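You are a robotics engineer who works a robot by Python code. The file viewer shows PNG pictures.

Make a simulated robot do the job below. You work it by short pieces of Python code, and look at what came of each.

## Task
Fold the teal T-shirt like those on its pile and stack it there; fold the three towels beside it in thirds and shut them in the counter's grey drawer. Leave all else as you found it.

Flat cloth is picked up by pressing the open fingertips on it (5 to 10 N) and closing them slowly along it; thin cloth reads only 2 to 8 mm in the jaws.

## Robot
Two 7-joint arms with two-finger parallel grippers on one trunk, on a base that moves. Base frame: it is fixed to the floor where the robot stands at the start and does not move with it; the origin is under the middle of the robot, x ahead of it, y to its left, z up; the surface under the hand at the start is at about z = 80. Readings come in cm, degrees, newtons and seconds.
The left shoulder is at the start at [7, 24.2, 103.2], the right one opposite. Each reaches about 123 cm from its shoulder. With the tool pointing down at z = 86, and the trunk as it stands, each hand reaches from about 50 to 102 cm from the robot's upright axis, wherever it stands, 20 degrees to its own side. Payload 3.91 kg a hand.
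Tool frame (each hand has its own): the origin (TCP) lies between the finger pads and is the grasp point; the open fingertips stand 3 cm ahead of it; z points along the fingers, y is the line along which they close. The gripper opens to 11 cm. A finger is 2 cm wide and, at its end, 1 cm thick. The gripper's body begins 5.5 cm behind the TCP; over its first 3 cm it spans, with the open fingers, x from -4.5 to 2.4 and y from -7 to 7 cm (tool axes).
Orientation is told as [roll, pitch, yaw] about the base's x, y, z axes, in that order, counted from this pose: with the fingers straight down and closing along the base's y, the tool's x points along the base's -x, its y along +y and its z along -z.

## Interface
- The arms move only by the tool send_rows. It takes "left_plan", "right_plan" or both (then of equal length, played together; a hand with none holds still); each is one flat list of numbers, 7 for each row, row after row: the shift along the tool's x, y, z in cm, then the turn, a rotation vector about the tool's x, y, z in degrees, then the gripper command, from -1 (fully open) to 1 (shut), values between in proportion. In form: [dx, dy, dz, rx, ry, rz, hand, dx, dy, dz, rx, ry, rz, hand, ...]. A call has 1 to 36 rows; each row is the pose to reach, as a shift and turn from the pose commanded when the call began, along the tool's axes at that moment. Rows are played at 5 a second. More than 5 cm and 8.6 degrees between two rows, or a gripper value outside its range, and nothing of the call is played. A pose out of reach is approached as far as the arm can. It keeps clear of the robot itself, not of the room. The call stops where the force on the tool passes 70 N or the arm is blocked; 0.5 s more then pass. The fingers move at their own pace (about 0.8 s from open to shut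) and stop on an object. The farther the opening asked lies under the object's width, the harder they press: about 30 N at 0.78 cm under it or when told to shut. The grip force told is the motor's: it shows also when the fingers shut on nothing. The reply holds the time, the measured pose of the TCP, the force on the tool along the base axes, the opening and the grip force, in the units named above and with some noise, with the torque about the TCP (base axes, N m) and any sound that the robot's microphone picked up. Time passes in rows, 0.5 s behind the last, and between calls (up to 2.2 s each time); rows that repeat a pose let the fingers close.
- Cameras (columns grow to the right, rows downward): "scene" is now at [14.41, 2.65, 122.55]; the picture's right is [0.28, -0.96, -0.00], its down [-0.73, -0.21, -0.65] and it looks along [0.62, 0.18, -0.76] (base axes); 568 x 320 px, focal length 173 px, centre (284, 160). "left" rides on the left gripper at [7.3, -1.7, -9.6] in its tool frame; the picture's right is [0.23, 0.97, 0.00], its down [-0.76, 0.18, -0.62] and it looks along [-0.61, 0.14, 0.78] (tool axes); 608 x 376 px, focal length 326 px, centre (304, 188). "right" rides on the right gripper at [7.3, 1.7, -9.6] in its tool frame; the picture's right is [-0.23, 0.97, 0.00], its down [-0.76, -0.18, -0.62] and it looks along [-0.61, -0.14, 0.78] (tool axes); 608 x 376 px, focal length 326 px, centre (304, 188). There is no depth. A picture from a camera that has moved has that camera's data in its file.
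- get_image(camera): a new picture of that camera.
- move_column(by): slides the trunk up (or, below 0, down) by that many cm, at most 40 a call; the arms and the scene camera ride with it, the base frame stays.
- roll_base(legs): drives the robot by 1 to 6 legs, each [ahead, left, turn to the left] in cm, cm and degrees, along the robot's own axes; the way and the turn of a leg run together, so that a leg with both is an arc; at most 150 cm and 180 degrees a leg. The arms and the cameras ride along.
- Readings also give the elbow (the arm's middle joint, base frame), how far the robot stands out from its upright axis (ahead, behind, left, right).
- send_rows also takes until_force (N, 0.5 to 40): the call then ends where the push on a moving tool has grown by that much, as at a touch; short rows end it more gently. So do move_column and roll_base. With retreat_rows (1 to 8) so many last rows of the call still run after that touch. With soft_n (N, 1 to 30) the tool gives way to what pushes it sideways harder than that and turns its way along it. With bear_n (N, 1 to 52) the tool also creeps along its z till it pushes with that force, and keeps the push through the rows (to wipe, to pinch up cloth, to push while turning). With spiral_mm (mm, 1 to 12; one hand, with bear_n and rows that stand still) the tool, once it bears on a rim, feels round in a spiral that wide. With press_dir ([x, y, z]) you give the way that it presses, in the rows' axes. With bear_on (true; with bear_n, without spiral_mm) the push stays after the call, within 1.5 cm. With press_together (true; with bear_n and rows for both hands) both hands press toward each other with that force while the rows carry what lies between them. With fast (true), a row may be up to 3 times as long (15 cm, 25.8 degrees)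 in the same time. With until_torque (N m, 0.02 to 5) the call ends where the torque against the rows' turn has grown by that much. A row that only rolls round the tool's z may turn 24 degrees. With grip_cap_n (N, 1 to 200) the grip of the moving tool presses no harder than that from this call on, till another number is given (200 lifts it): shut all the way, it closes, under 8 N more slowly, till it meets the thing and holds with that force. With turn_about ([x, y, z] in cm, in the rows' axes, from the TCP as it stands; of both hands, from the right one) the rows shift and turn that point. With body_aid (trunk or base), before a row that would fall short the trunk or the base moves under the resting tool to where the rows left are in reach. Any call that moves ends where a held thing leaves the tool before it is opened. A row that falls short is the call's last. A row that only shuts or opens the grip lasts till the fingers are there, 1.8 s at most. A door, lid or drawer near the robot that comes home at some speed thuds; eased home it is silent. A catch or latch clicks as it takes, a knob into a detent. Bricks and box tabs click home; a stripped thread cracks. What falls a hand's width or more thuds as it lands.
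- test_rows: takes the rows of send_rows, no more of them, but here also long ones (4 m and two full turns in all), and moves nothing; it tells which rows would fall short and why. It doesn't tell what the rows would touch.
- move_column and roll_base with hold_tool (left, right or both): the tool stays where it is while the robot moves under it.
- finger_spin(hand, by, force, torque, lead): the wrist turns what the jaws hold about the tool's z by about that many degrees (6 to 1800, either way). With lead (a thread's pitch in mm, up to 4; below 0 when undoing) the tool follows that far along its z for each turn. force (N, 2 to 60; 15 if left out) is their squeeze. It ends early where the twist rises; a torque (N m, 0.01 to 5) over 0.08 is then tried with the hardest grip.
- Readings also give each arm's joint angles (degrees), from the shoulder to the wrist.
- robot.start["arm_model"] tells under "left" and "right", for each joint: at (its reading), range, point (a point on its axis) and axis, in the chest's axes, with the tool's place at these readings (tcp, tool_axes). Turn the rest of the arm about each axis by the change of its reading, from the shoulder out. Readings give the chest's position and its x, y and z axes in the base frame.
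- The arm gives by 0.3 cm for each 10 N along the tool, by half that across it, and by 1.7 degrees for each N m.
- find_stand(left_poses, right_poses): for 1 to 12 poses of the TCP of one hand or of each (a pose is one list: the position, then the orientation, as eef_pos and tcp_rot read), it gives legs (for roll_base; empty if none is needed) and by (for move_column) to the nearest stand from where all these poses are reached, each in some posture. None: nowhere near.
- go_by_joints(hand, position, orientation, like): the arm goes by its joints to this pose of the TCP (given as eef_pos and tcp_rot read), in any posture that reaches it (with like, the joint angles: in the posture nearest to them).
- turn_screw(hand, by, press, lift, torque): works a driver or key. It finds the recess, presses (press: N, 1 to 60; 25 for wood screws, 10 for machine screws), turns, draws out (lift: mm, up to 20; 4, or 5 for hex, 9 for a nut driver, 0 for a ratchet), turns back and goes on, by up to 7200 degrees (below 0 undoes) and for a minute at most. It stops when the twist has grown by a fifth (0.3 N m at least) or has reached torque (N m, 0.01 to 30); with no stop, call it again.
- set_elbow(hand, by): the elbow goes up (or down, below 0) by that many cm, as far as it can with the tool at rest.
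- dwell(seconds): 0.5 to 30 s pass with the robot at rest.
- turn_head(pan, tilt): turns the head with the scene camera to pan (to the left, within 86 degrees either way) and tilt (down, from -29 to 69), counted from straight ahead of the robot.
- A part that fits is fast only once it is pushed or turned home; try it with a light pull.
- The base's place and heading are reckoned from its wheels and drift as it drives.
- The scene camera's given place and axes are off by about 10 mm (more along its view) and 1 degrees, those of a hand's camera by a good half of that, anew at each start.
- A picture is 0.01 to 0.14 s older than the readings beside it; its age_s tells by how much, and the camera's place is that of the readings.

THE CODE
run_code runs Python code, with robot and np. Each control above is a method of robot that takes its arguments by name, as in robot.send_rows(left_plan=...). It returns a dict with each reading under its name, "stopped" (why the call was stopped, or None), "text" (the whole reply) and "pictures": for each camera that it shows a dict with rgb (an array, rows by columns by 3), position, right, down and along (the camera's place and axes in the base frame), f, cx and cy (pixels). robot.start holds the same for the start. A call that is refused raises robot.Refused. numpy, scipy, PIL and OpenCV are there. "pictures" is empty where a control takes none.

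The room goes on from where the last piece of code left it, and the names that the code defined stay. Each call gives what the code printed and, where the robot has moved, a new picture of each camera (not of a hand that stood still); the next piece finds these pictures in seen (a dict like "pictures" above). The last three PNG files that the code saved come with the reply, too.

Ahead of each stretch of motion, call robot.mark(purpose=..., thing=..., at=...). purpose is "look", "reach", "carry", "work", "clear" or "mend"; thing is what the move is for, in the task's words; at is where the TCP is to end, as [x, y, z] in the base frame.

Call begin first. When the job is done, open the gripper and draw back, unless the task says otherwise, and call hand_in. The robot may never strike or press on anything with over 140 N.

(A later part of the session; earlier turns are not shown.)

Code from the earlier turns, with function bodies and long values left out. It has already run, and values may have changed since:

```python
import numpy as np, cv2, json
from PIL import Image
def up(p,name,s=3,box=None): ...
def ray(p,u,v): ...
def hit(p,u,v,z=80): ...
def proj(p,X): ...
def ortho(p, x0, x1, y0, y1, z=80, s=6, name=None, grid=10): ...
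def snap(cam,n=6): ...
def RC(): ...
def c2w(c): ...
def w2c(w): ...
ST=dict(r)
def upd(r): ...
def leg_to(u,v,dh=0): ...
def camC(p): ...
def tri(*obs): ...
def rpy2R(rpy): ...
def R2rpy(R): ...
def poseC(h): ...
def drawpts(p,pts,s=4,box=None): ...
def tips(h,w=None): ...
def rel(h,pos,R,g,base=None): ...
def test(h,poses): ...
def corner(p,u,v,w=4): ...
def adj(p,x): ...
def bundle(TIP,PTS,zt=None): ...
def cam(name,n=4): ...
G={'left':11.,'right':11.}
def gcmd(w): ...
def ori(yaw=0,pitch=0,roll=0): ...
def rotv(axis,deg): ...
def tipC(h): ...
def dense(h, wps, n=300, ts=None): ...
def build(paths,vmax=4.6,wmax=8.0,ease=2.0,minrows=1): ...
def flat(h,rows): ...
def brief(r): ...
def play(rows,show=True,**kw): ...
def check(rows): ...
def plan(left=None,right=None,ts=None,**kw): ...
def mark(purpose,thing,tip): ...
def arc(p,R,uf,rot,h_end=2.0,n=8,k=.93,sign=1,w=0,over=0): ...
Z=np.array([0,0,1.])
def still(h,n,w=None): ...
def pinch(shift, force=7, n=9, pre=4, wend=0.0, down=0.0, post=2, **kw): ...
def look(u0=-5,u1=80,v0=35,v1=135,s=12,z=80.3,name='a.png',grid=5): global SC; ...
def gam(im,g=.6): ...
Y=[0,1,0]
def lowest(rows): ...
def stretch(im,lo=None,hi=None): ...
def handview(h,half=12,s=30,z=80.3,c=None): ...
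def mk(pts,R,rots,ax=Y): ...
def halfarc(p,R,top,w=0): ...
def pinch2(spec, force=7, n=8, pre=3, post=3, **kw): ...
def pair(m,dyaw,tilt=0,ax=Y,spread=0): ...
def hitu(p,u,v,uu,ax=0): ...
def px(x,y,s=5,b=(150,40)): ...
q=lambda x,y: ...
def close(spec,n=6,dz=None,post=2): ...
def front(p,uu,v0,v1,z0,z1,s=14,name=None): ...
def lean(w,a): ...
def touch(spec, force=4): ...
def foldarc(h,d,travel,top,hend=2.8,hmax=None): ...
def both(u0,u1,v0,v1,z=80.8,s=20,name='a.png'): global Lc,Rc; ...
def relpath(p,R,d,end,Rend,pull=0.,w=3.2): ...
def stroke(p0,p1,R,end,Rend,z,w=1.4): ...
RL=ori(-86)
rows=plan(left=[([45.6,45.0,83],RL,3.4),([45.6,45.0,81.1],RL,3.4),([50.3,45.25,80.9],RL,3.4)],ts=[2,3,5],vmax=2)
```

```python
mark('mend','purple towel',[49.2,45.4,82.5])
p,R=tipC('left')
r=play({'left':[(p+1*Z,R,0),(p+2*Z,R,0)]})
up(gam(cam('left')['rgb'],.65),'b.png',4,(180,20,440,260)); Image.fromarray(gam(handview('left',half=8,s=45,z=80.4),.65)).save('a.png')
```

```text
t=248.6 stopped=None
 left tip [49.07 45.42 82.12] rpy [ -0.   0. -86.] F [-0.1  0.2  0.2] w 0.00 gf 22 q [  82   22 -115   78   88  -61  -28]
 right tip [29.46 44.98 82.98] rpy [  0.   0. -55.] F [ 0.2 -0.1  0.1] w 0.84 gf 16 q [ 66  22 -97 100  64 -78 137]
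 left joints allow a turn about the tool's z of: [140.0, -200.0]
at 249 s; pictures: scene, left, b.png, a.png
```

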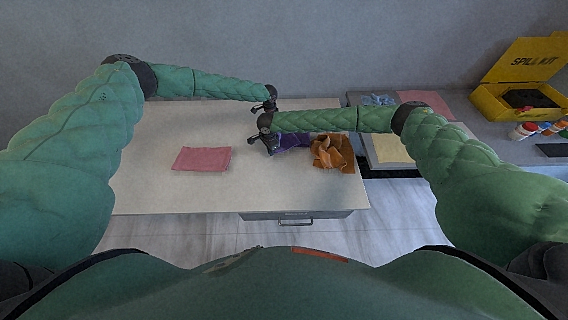

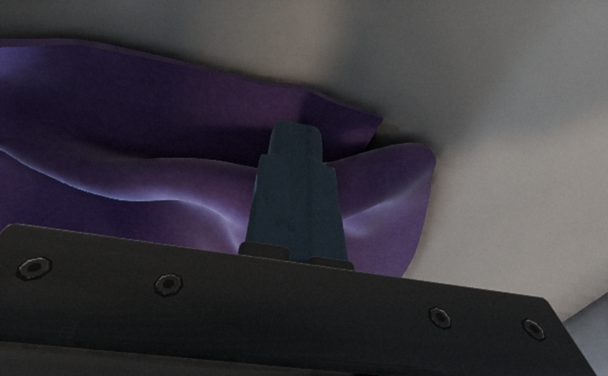

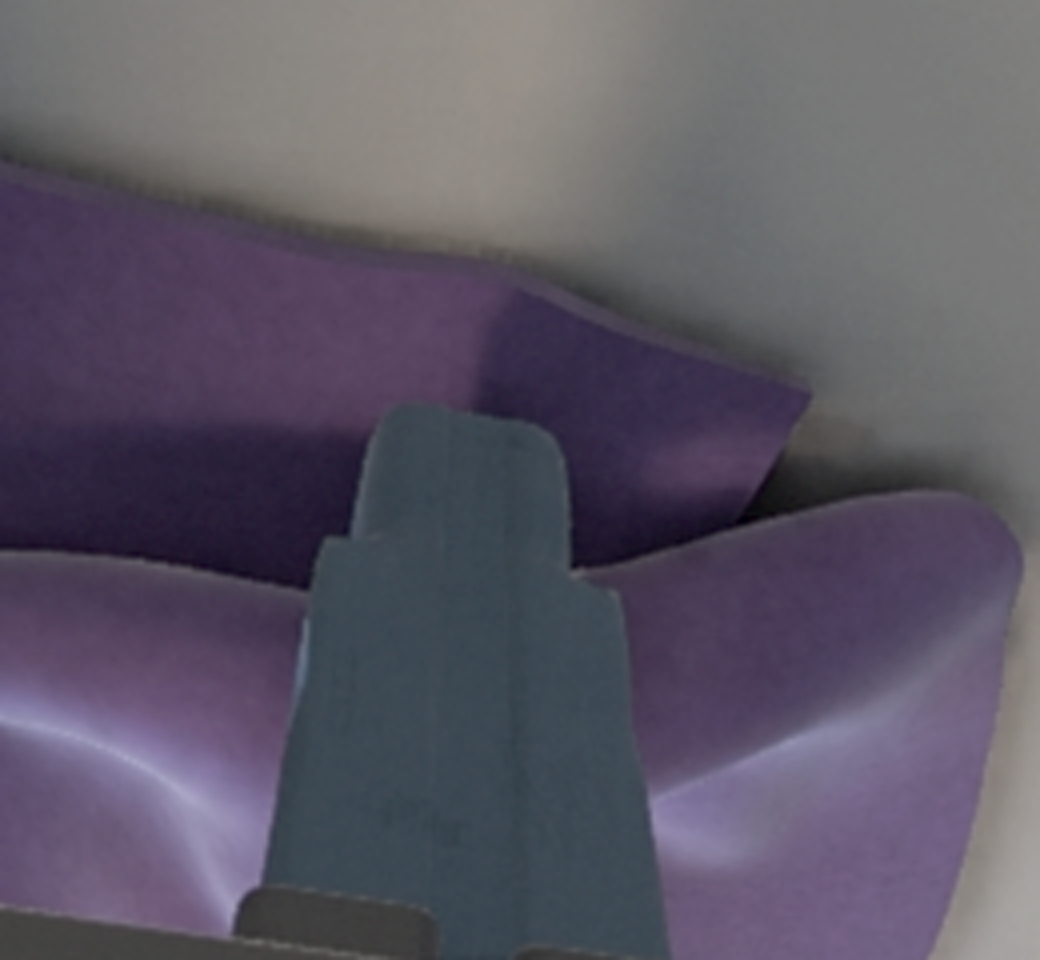

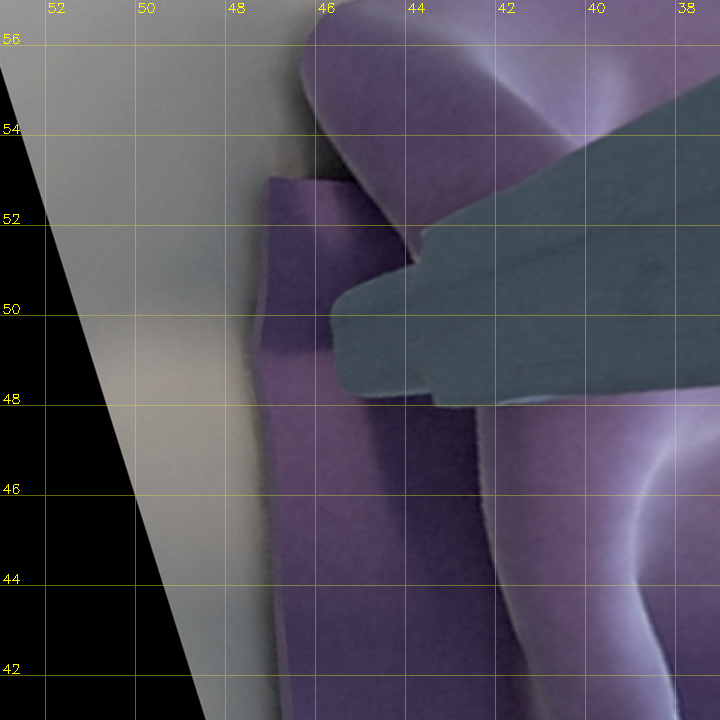

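```python
R=ori(-88)
r=play({'left':[(np.array([48.8,45.6,81.3]),R,2),(np.array([48.8,45.6,81.0]),R,4.5),(np.array([49.0,45.6,80.9]),R,5.5)]})
r=pinch2({'left':([49.0,45.6,80.4],5.5,-.6)},force=9,n=12,pre=3,post=2)
up(gam(cam('left')['rgb'],.65),'b.png',4,(180,20,440,260))
```

```text
t=249.7 stopped=None
 left tip [49.   45.65 80.9 ] rpy [  0.   0. -88.] F [-0.2  0.3  1. ] w 5.48 gf 0 q [  81   22 -116   77   87  -60  -30]
 right tip [29.48 44.97 82.96] rpy [  0.   0. -55.] F [0.2 0.1 0.1] w 0.84 gf 15 q [ 66  22 -97 100  64 -78 137]
 left joints allow a turn about the tool's z of: [140.0, -200.0]
t=258.2 stopped=None
 left tip [47.64 45.46 80.42] rpy [  1.   0. -88.] F [1.8 1.2 8.9] w 0.80 gf 14 q [  81   23 -116   79   85  -60  -28]
 right tip [29.48 44.98 82.96] rpy [  0.   0. -55.] F [0.6 0.1 0.1] w 0.84 gf 16 q [ 66  22 -97 100  64 -78 137]
 left joints allow a turn about the tool's z of: [140.0, -200.0]
at 258 s; pictures: scene, left, b.png
```

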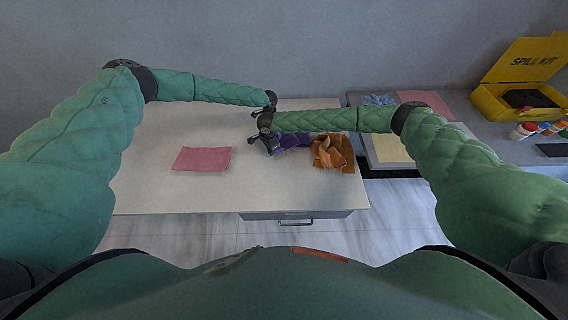

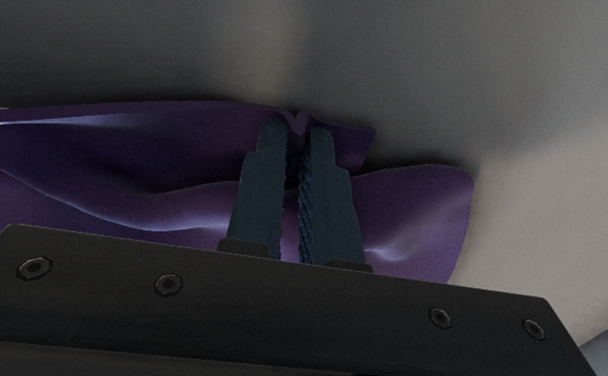

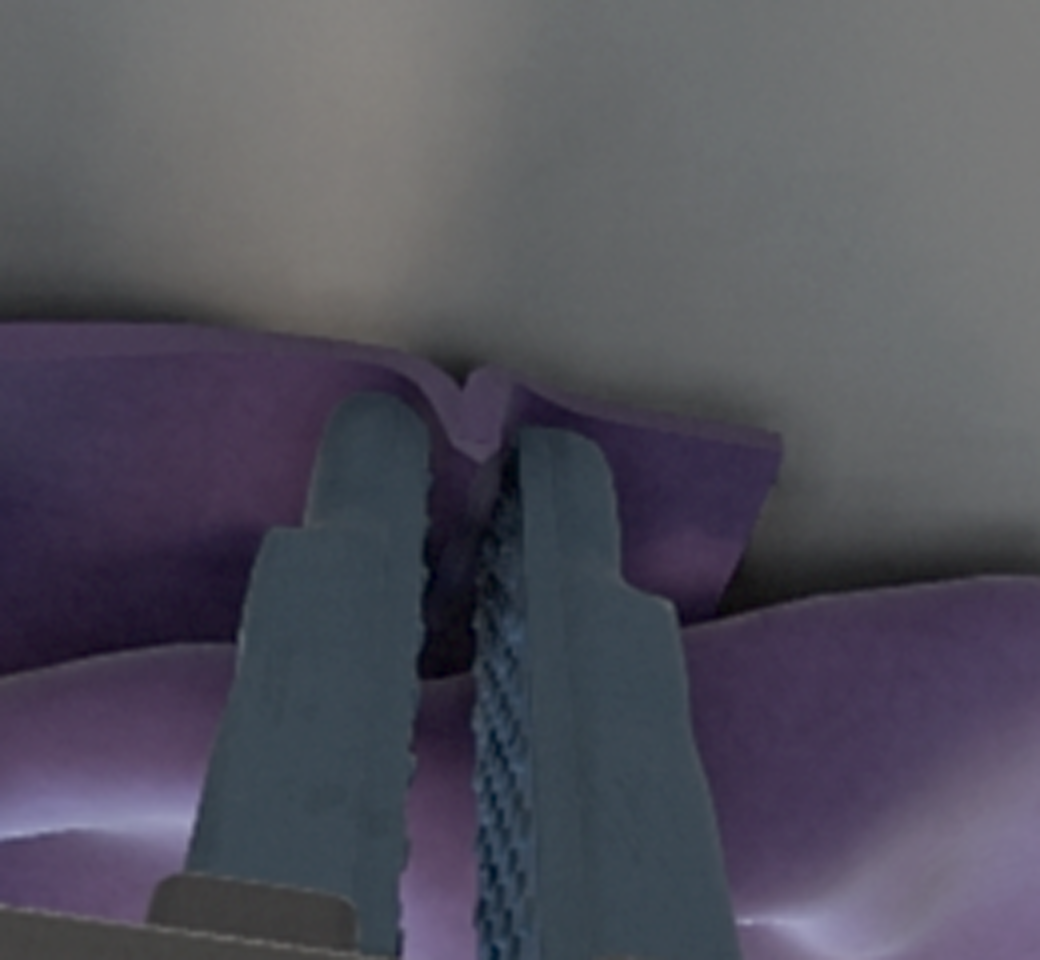

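```python
pl,Rl=tipC('left'); pr,Rr_=tipC('right')
def pr2(m,ang,half,yl,yr,tilt=0,dz=0):
    a=np.radians(ang); e=np.array([-np.sin(a),np.cos(a),0]); m=np.asarray(m,float); T=rotv(Y,tilt)
    return (m+e*half+dz*Z,T@ori(yl),0),(m-e*half-dz*Z,T@ori(yr),0)
W=[pr2([38.5,45.5,90],-85,9.1,-85,-52),pr2([39,46,104],-55,9.1,-55,-22),pr2([43,46,116],-22,9.1,-22,12),pr2([48,46,124],0,9.1,0,35)]
mark('work','purple towel',W[-1][0][0])
rows=plan(left=[w[0] for w in W],right=[w[1] for w in W],vmax=4,wmax=7,ease=3)
if check(rows): r=play(rows)
SC=cam('scene'); up(SC,'a.png',6,(190,20,390,200)); front(SC,48,20,75,75,132,name='b.png');
```

```text
18 rows: every row is in reach
t=263.0 stopped=None
 left tip [ 48.05  54.99 123.62] rpy [ 0.  1. -0.] F [-0.1  0.4 -0.1] w 0.56 gf 6 q [ 109   37 -108   94  104  -83   53]
 right tip [ 47.91  36.97 124.1 ] rpy [-0.  0. 35.] F [-0.1  0.1  0.1] w 0.48 gf 5 q [ 93  26 -84  90  92 -97  30]
 left joints allow a turn about the tool's z of: [220.0, -120.0] | right joints allow a turn about the tool's z of: [140.0, -200.0]
at 265 s; pictures: scene, right, left, a.png, b.png
```

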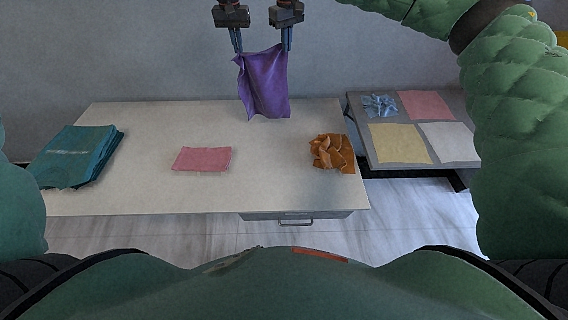

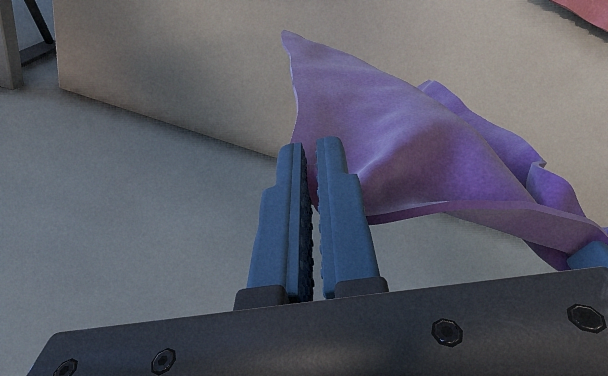

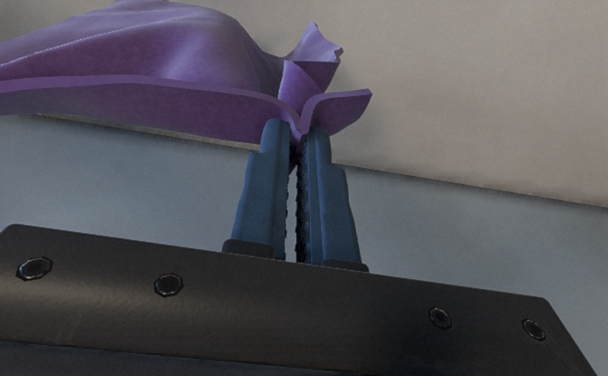

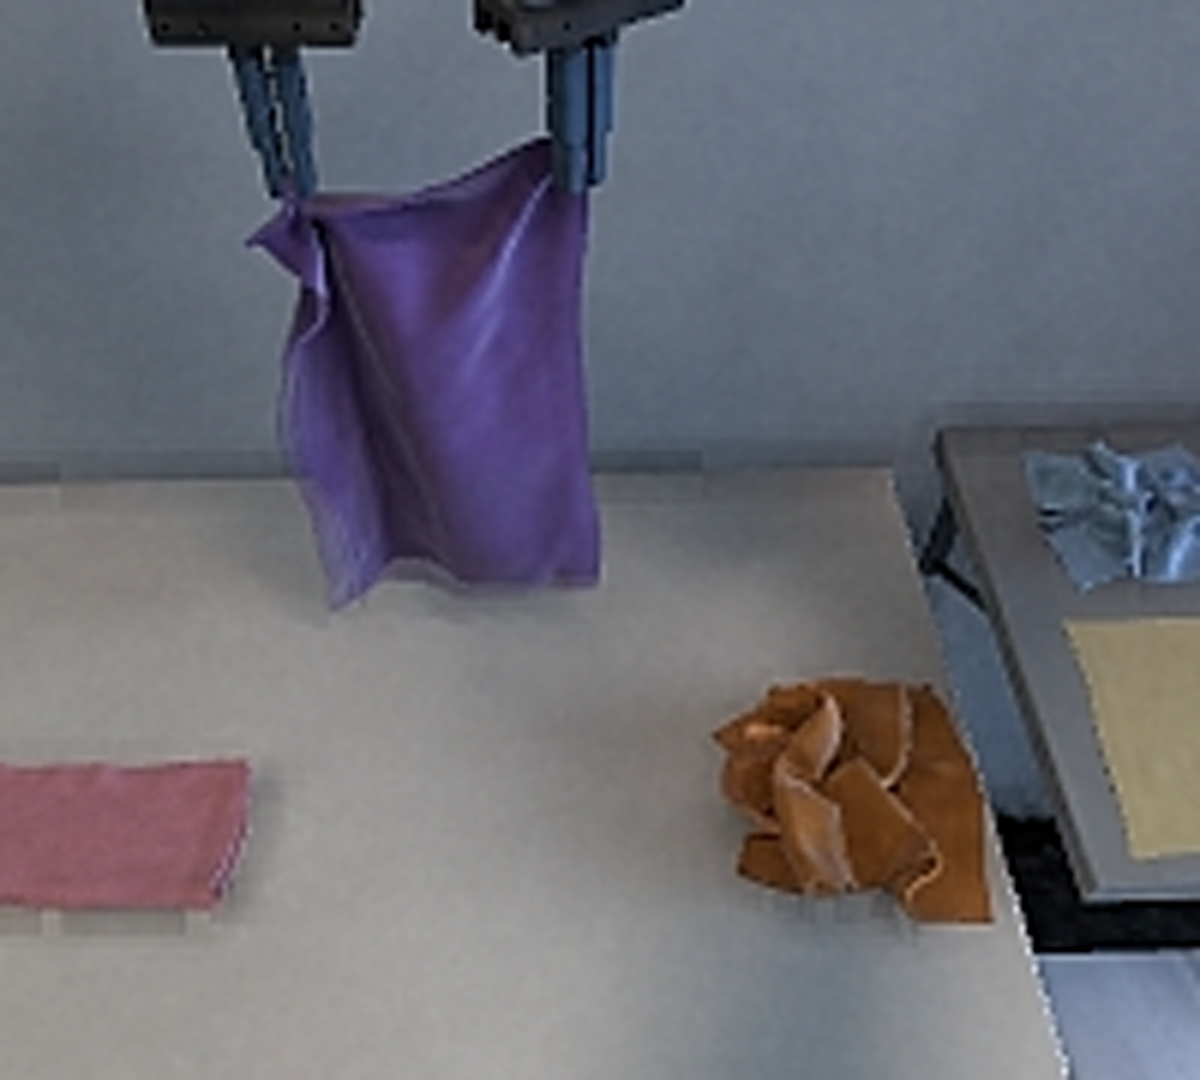

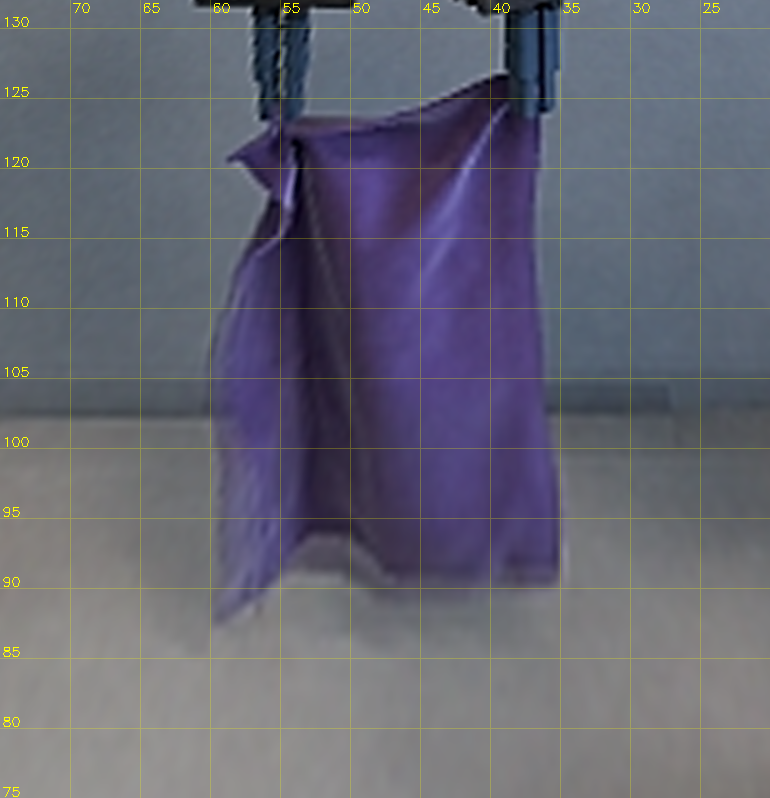

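```python
W=[pr2(m,0,9.5,0,30,t) for m,t in(([46,46,119],-5),([39,46,112],-12),([28,46,100],-15),([17,46,88],-10),([11,46,83],-3),([6.5,46,81.6],0))]
mark('work','purple towel',W[-1][0][0])
rows=plan(left=[w[0] for w in W],right=[w[1] for w in W],vmax=4,wmax=7,ease=3)
if check(rows): r=play(rows)
look(-5,60,10,80,15,80.5,'b.png'); up(SC,'a.png',6,(190,70,390,230))
```

```text
19 rows: every row is in reach
t=271.5 stopped=None
 left tip [ 6.66 55.28 81.42] rpy [-0. -0.  0.] F [ 0.3 -1.7  0.5] w 0.56 gf 6 q [  77   46 -126  132   48  -65   98]
 right tip [ 6.68 36.26 81.5 ] rpy [-0. -0. 30.] F [-0.2  1.4  0. ] w 0.48 gf 5 q [  62   33 -108  126   50  -80   71]
 left joints allow a turn about the tool's z of: [280.0, -90.0] | right joints allow a turn about the tool's z of: [150.0, -270.0]
at 272 s; pictures: scene, right, left, b.png, a.png
```

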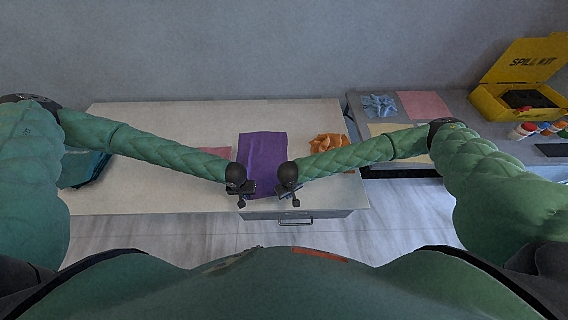

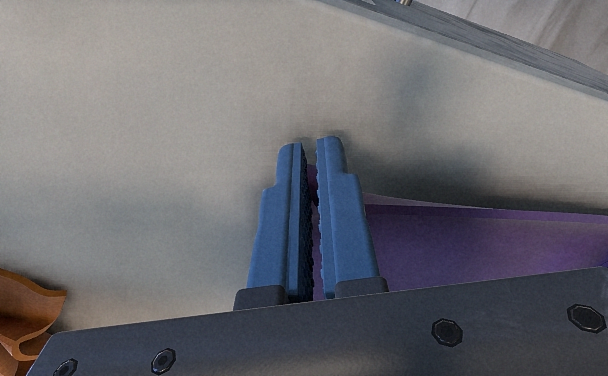

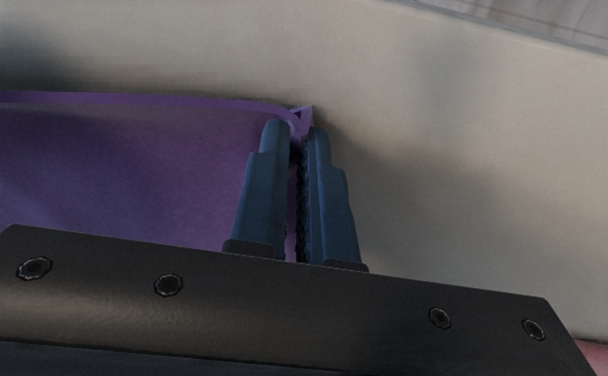

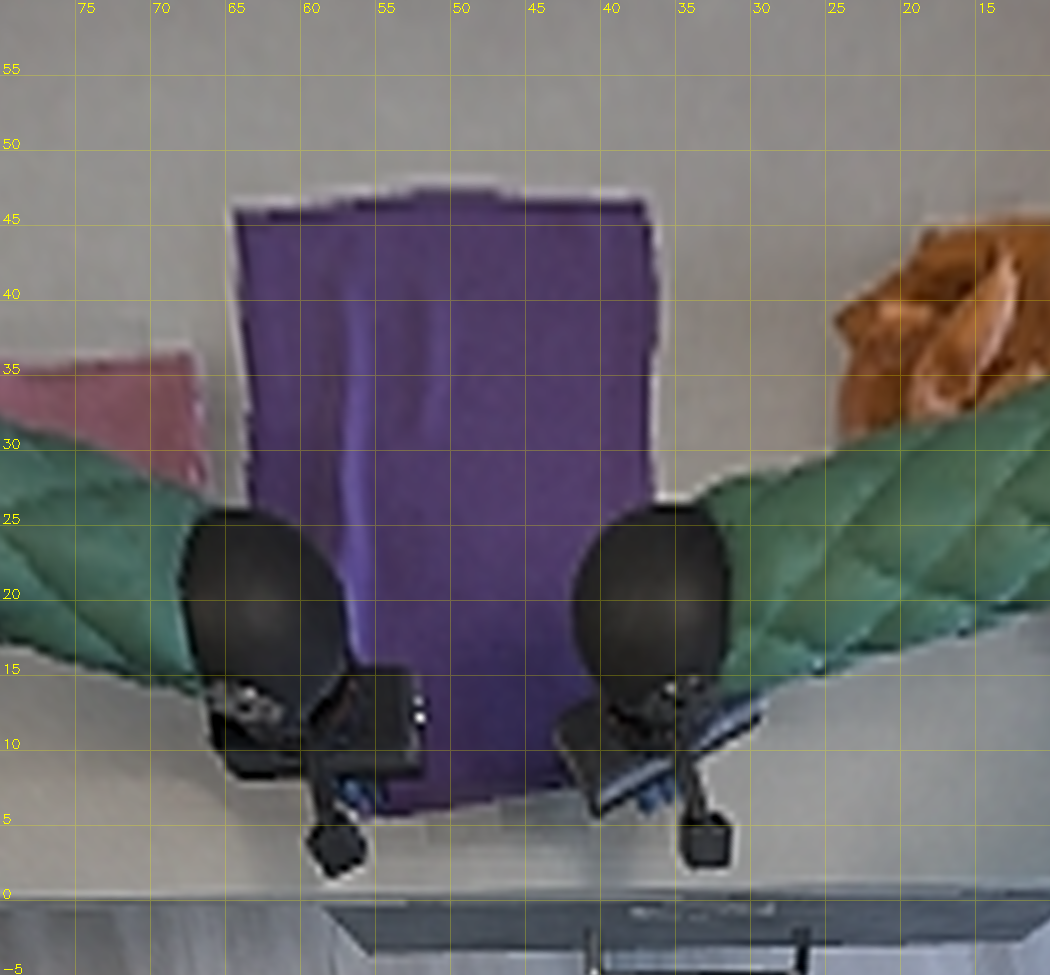

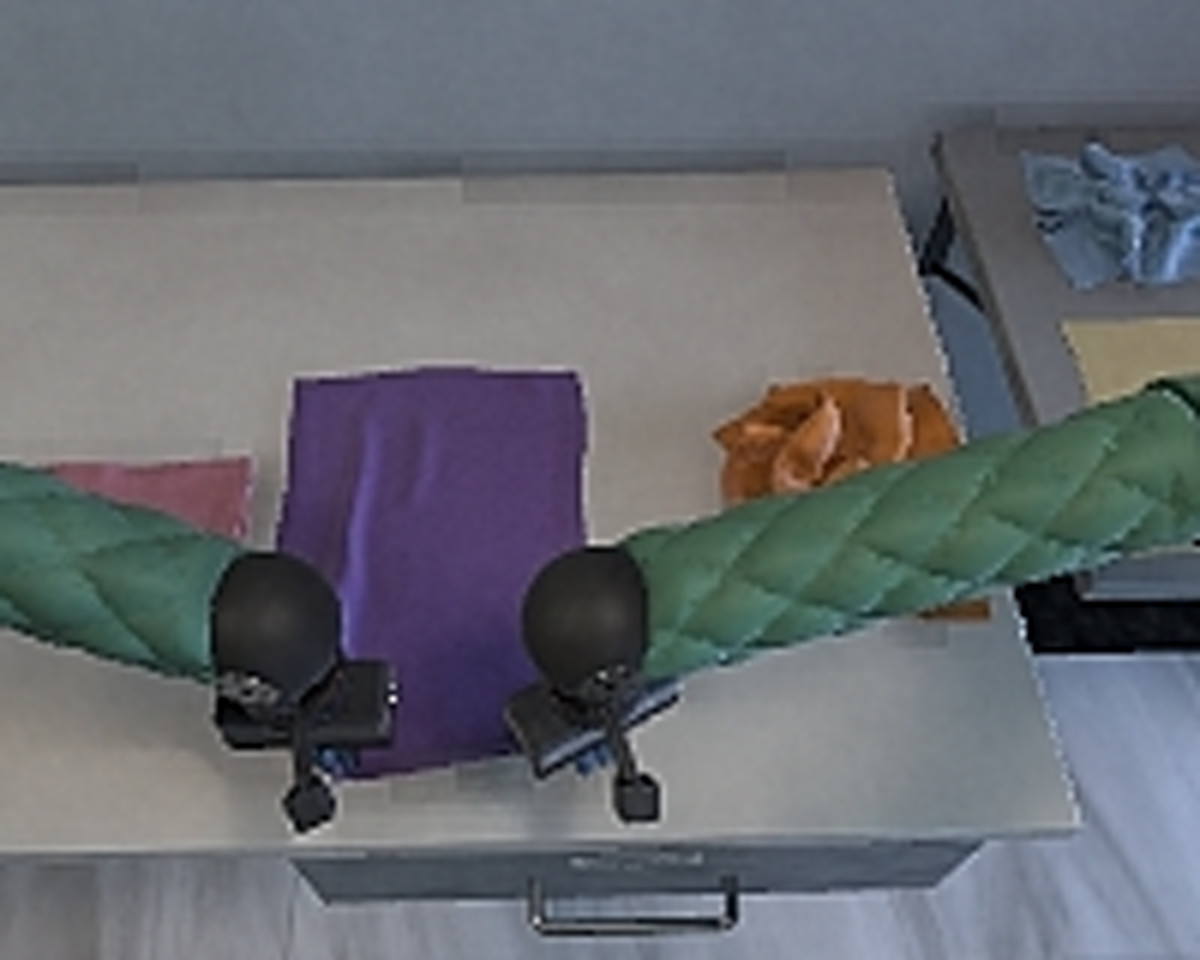

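```python
pl,Rl=tipC('left'); pr,Rr_=tipC('right')
mark('clear','purple towel',[30,60,95])
rows=plan(left=[(pl+[.8,0,4],Rl,0),(pl+[.3,1.5,4.5],Rl,4),(pl+[0,2.5,9],ori(-15),4.5),([22,61,96],ori(-65),4.5)],
          right=[(pr+[.5,0,2],Rr_,0),(pr+[0,-.5,2.5],Rr_,3),(pr+[-1,-1,9],ori(40),4.5),([22,39,96],ori(70),4.5)],ts=[1.5,3,4.5,9],ease=4)
if check(rows): r=play(rows)
both(2,50,30,68,80.4,19); look(-5,60,10,80,15,80.4,'b.png');
```

```text
14 rows: every row is in reach
t=274.9 stopped=None
 left tip [22.07 60.94 95.92] rpy [ -0.   0. -65.] F [-0.2  0.4  0.2] w 4.44 gf 0 q [  96   52 -123  126   76  -65   10]
 right tip [21.98 39.03 95.96] rpy [ 0. -0. 70.] F [-0.1  0.2  0.2] w 4.38 gf 0 q [  80   31 -102  119   73  -79   22]
 left joints allow a turn about the tool's z of: [180.0, -160.0] | right joints allow a turn about the tool's z of: [170.0, -190.0]
at 275 s; pictures: scene, right, left, a.png, b.png
```

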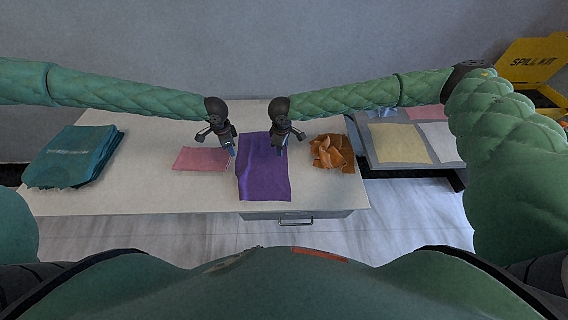

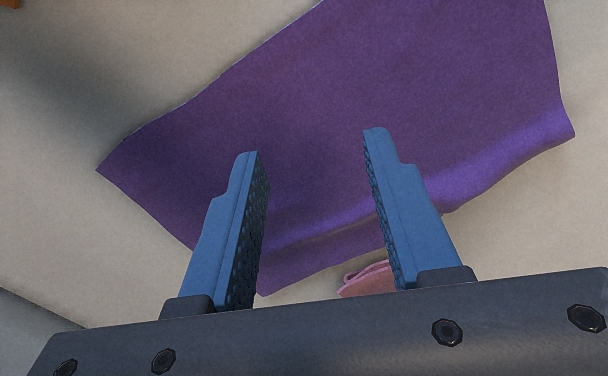

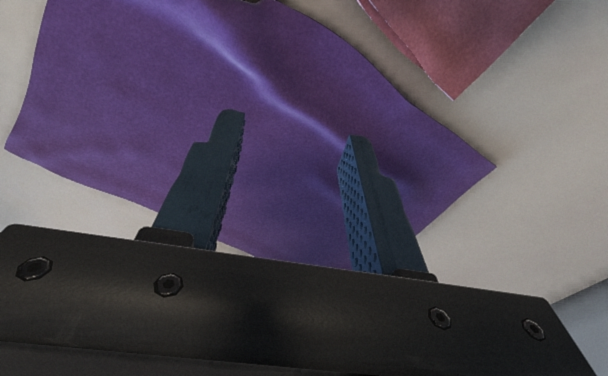

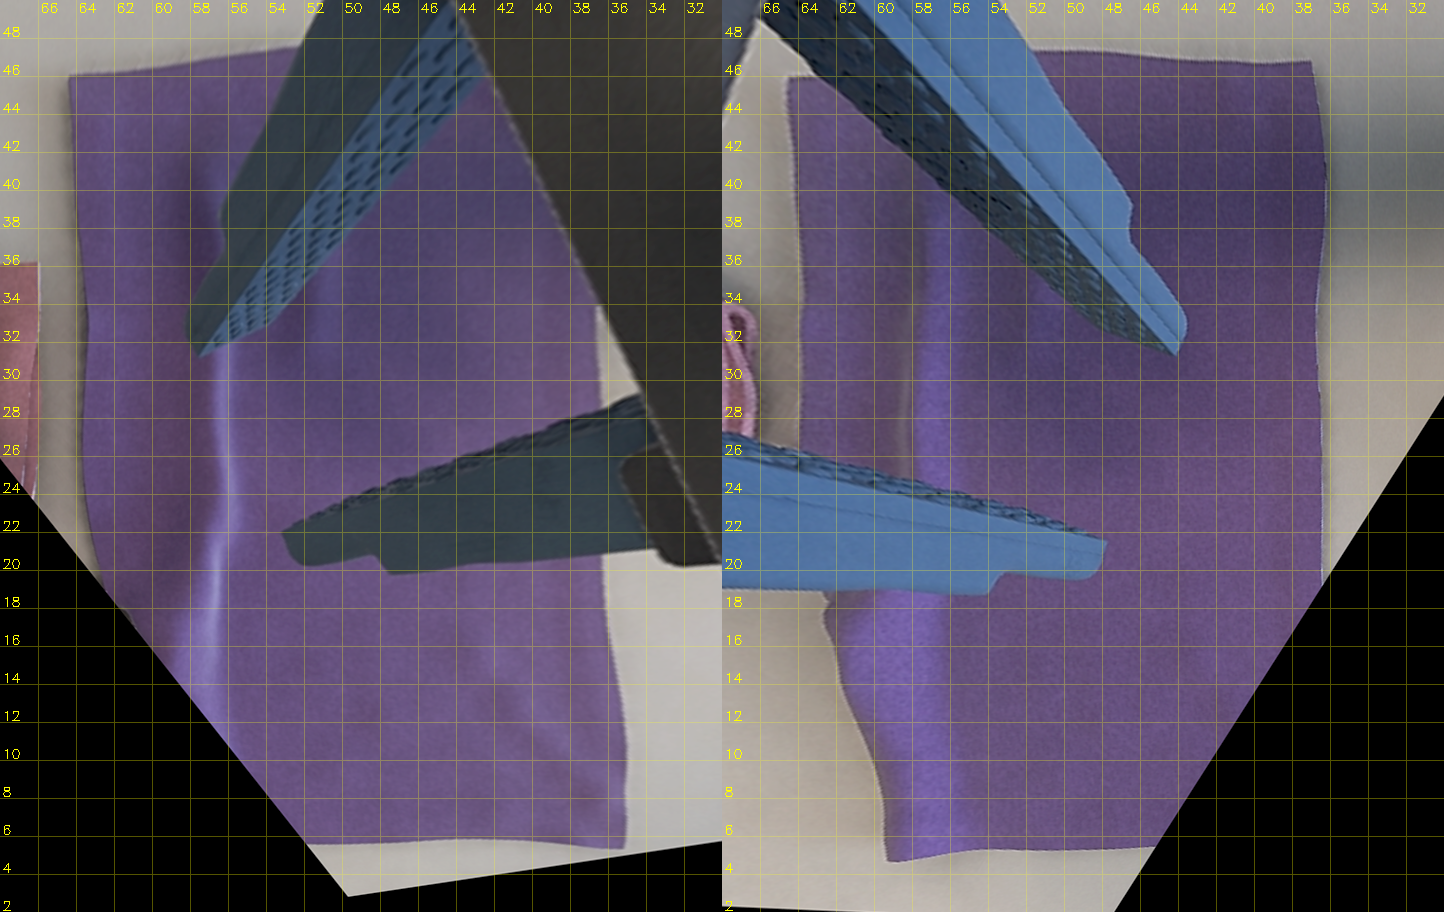

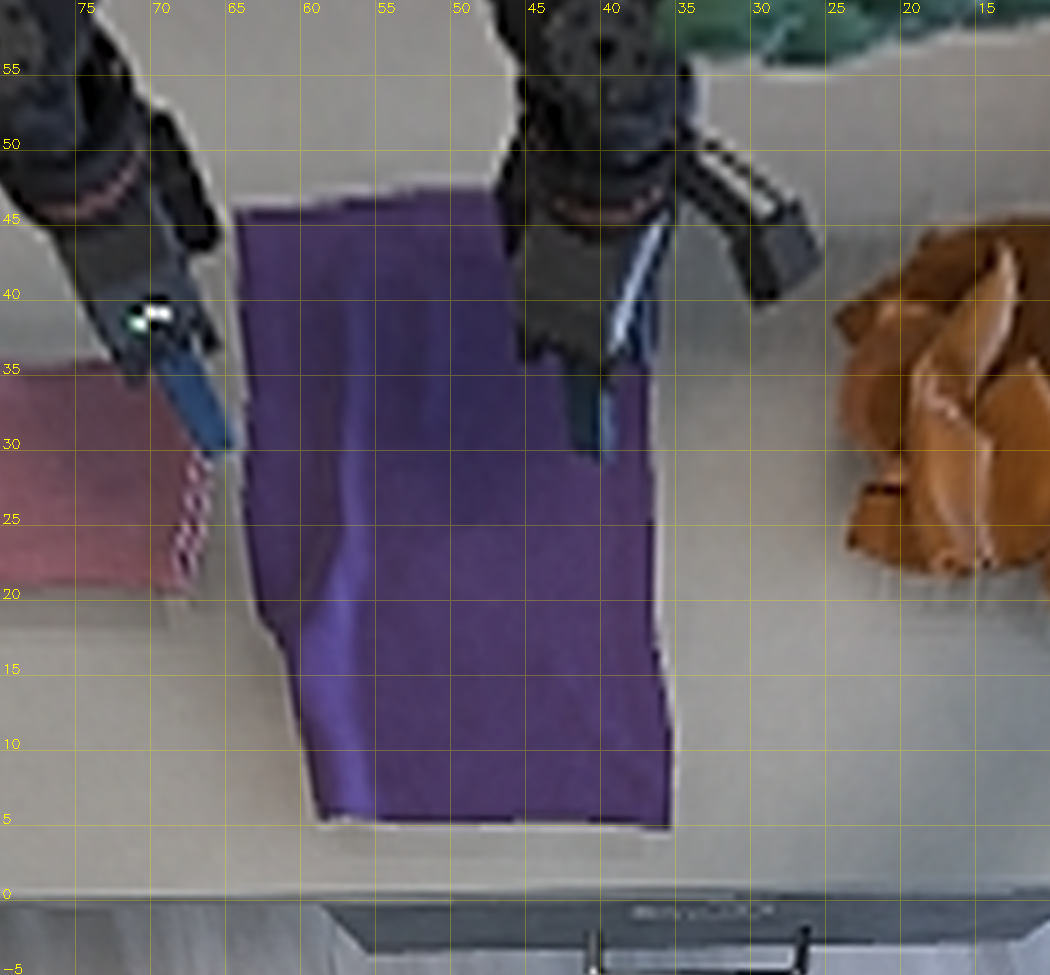

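```python
gl=np.array([8.7,53.2,80.45]); gr=np.array([8.7,37.6,80.45]); RL=ori(-90); RR=ori(90)
mark('reach','purple towel',gl)
rows=plan(left=[(gl+5*Z,RL,4),(gl+1.5*Z,RL,4)],right=[(gr+5*Z,RR,4),(gr+1.5*Z,RR,4)],ts=[3,4])
if check(rows):
    r=play(rows)
    Image.fromarray(gam(np.hstack([handview('left',z=80.4),handview('right',z=80.4)]),.7)).save('a.png')
```

```text
8 rows: every row is in reach
t=277.0 stopped=None
 left tip [ 8.74 53.25 81.91] rpy [  0.   0. -90.] F [0.3 0.4 0.3] w 4.04 gf 0 q [  77   43 -124  130   52  -66    8]
 right tip [ 8.75 37.62 81.95] rpy [-0.  0. 90.] F [0.4 0.4 0.2] w 4.08 gf 0 q [  71   29 -115  124   55  -74   15]
 left joints allow a turn about the tool's z of: [190.0, -230.0] | right joints allow a turn about the tool's z of: [210.0, -210.0]
at 277 s; pictures: scene, right, left, a.png
```

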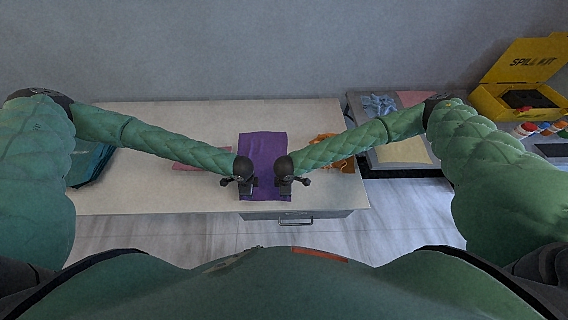

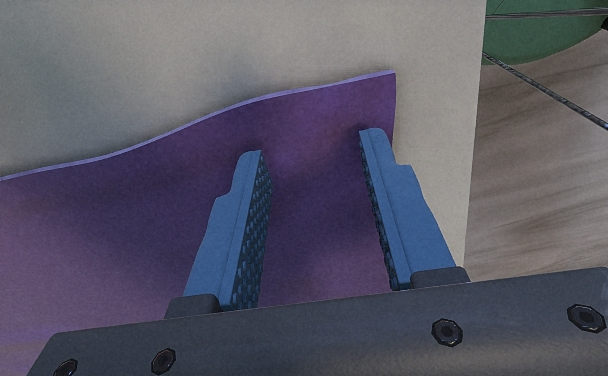

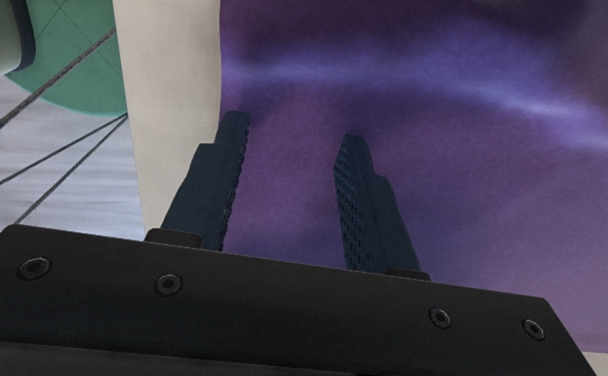

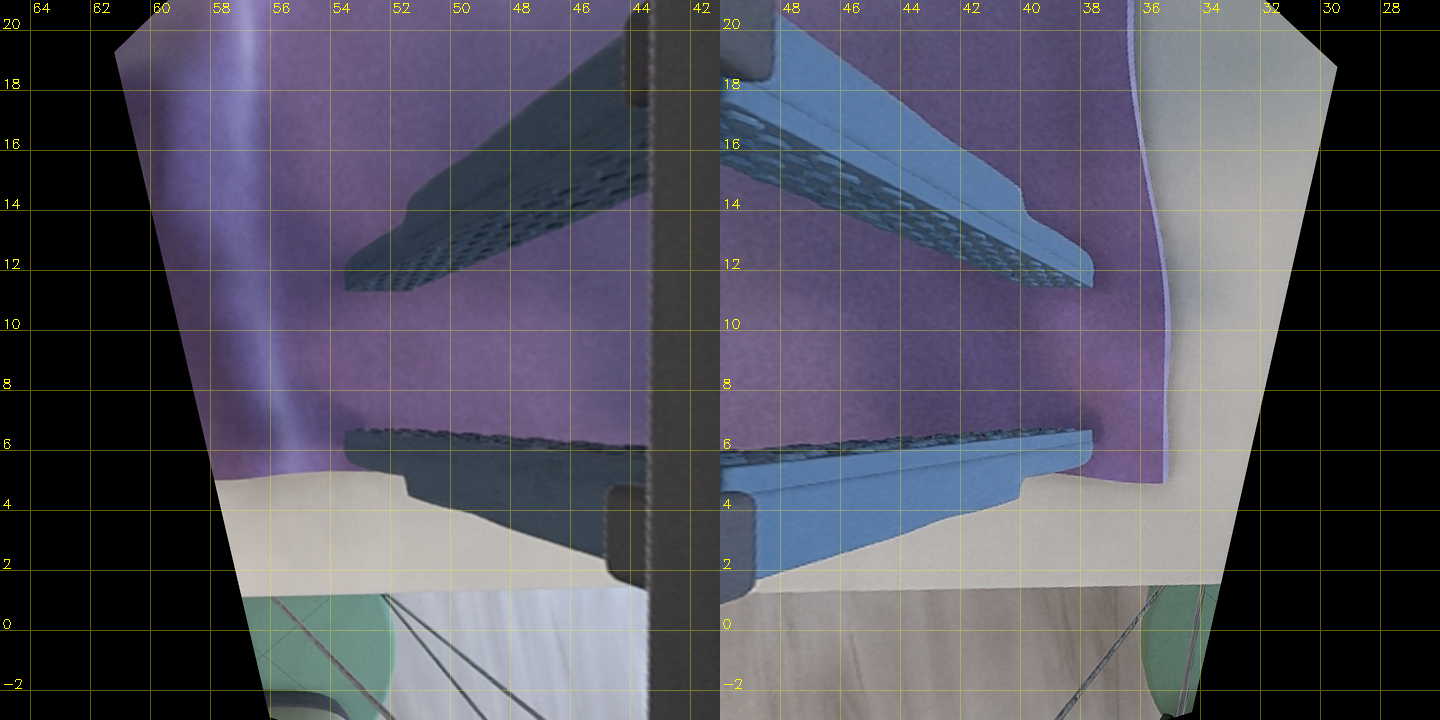

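```python
import inspect
print(tipC('left'), tipC('right'), G)
print(gl, gr)
```

```text
(array([ 8.74099275, 53.24819772, 81.91000896]), array([[ 0.00174533,  0.99999695,  0.00174837],
       [ 0.99999695, -0.00174837,  0.00174228],
       [ 0.00174533,  0.00174533, -0.99999695]])) (array([ 8.74523931, 37.62277397, 81.95000896]), array([[-0.00349065, -0.9999924 ,  0.00173923],
       [-0.99999238,  0.0034876 , -0.00175141],
       [ 0.00174533, -0.00174533, -0.99999695]])) {'left': 4.0, 'right': 4.0}
[ 8.7  53.2  80.45] [ 8.7  37.6  80.45]
at 277 s; pictures: none, as the robot has not moved
```

```python
mark('reach','purple towel',gr)
r=pinch2({'left':(gl,4,1),'right':(gr,4,-1)},force=8,n=8,pre=2,post=2)
print(tipC('left')[0],tipC('right')[0])
both(0,30,30,66,80.6,16)
```

```text
t=284.5 stopped=None
 left tip [10.42 53.13 80.41] rpy [  0.  -0. -90.] F [-2.  -0.4  7.6] w 0.64 gf 7 q [  77   43 -124  127   52  -64    6]
 right tip [10.42 37.6  80.4 ] rpy [ 0. -0. 90.] F [-0.   0.1  8.1] w 0.56 gf 6 q [  70   29 -114  122   55  -72   12]
 left joints allow a turn about the tool's z of: [190.0, -250.0] | right joints allow a turn about the tool's z of: [240.0, -200.0]
[10.41753648 53.13104052 80.41004478] [10.41710816 37.59770549 80.40007612]
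at 285 s; pictures: scene, right, left, a.png
```

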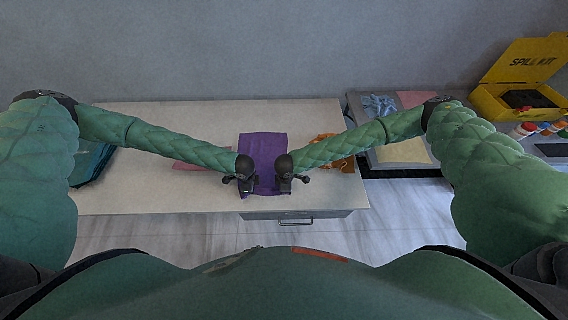

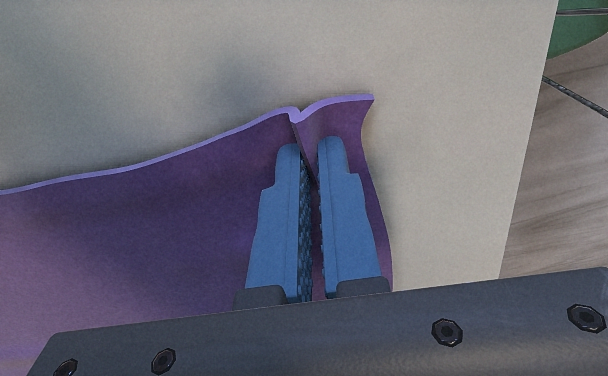

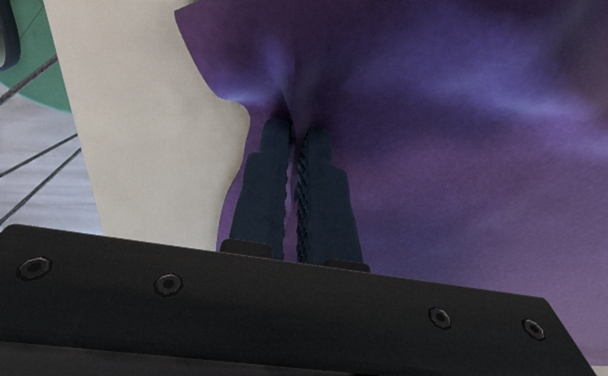

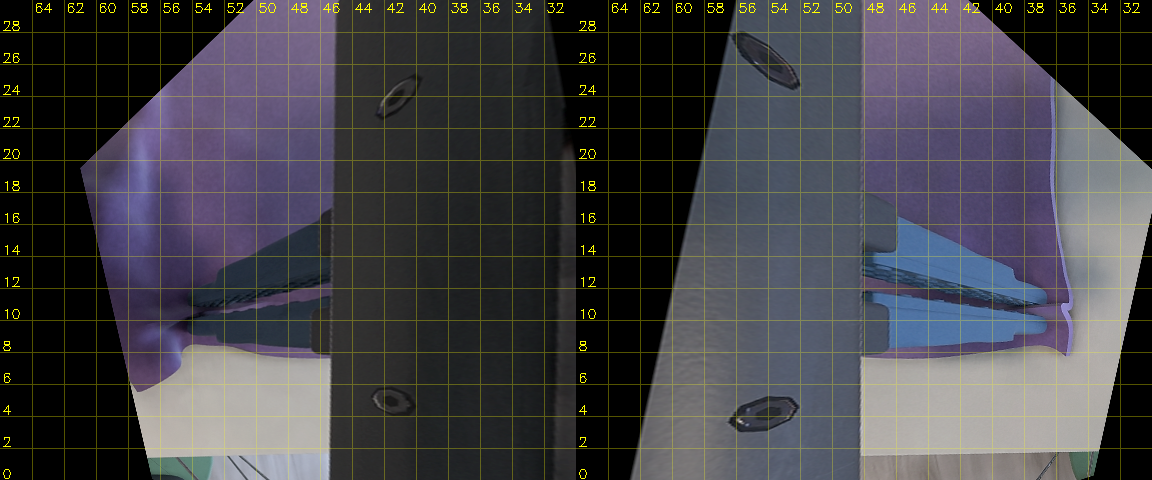

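```python
AL=foldarc('left',[1,0,0],16.3,58,hmax=8.0); AR=foldarc('right',[1,0,0],16.3,58,hmax=8.0)
rows=plan(left=AL,right=AR,ts=[1,2,3,3.8],vmax=3)
print(len(rows['left']),check(rows),lowest(rows))
for a in rows['left']: print(np.round(a[0],1))
```

```text
11 rows: every row is in reach
11 True {'left': np.float64(82.2), 'right': np.float64(82.2)}
[10.7 53.1 81.5]
[11.7 53.1 83.5]
[13.1 53.1 85.3]
[15.  53.1 86.8]
[17.1 53.1 87.9]
[19.  53.1 87.9]
[20.9 53.1 87.4]
[22.8 53.1 86.7]
[24.7 53.1 85.3]
[26.1 53.1 83.7]
[26.7 53.1 82.8]
at 285 s; pictures: scene
```

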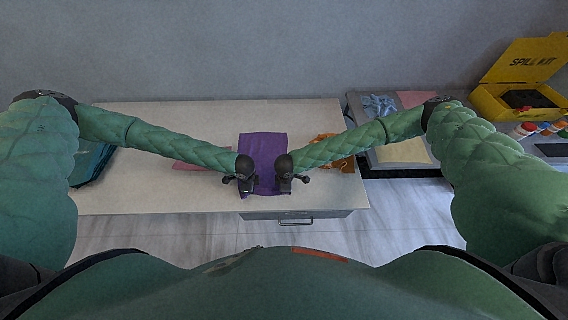

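```python
mark('work','purple towel',AR[-1][0])
r=play({h:v[:6] for h,v in rows.items()})
rest={h:v[6:] for h,v in rows.items()}
look(0,55,25,75,16,80.5)
up(cam('left'),'b.png',2)
```

```text
t=286.8 stopped=None
 left tip [19.21 53.2  87.55] rpy [-33.  -0. -90.] F [-0.5 -1.4 -0.8] w 0.56 gf 5 q [  82   39 -116  107  106  -75  -28]
 right tip [19.11 37.62 87.62] rpy [33. -0. 90.] F [0.1 0.1 0. ] w 0.52 gf 5 q [  73   29 -104  103  102  -81  -18]
 left joints allow a turn about the tool's z of: [140.0, -210.0] | right joints allow a turn about the tool's z of: [210.0, -150.0]
at 287 s; pictures: scene, right, left, a.png, b.png
```

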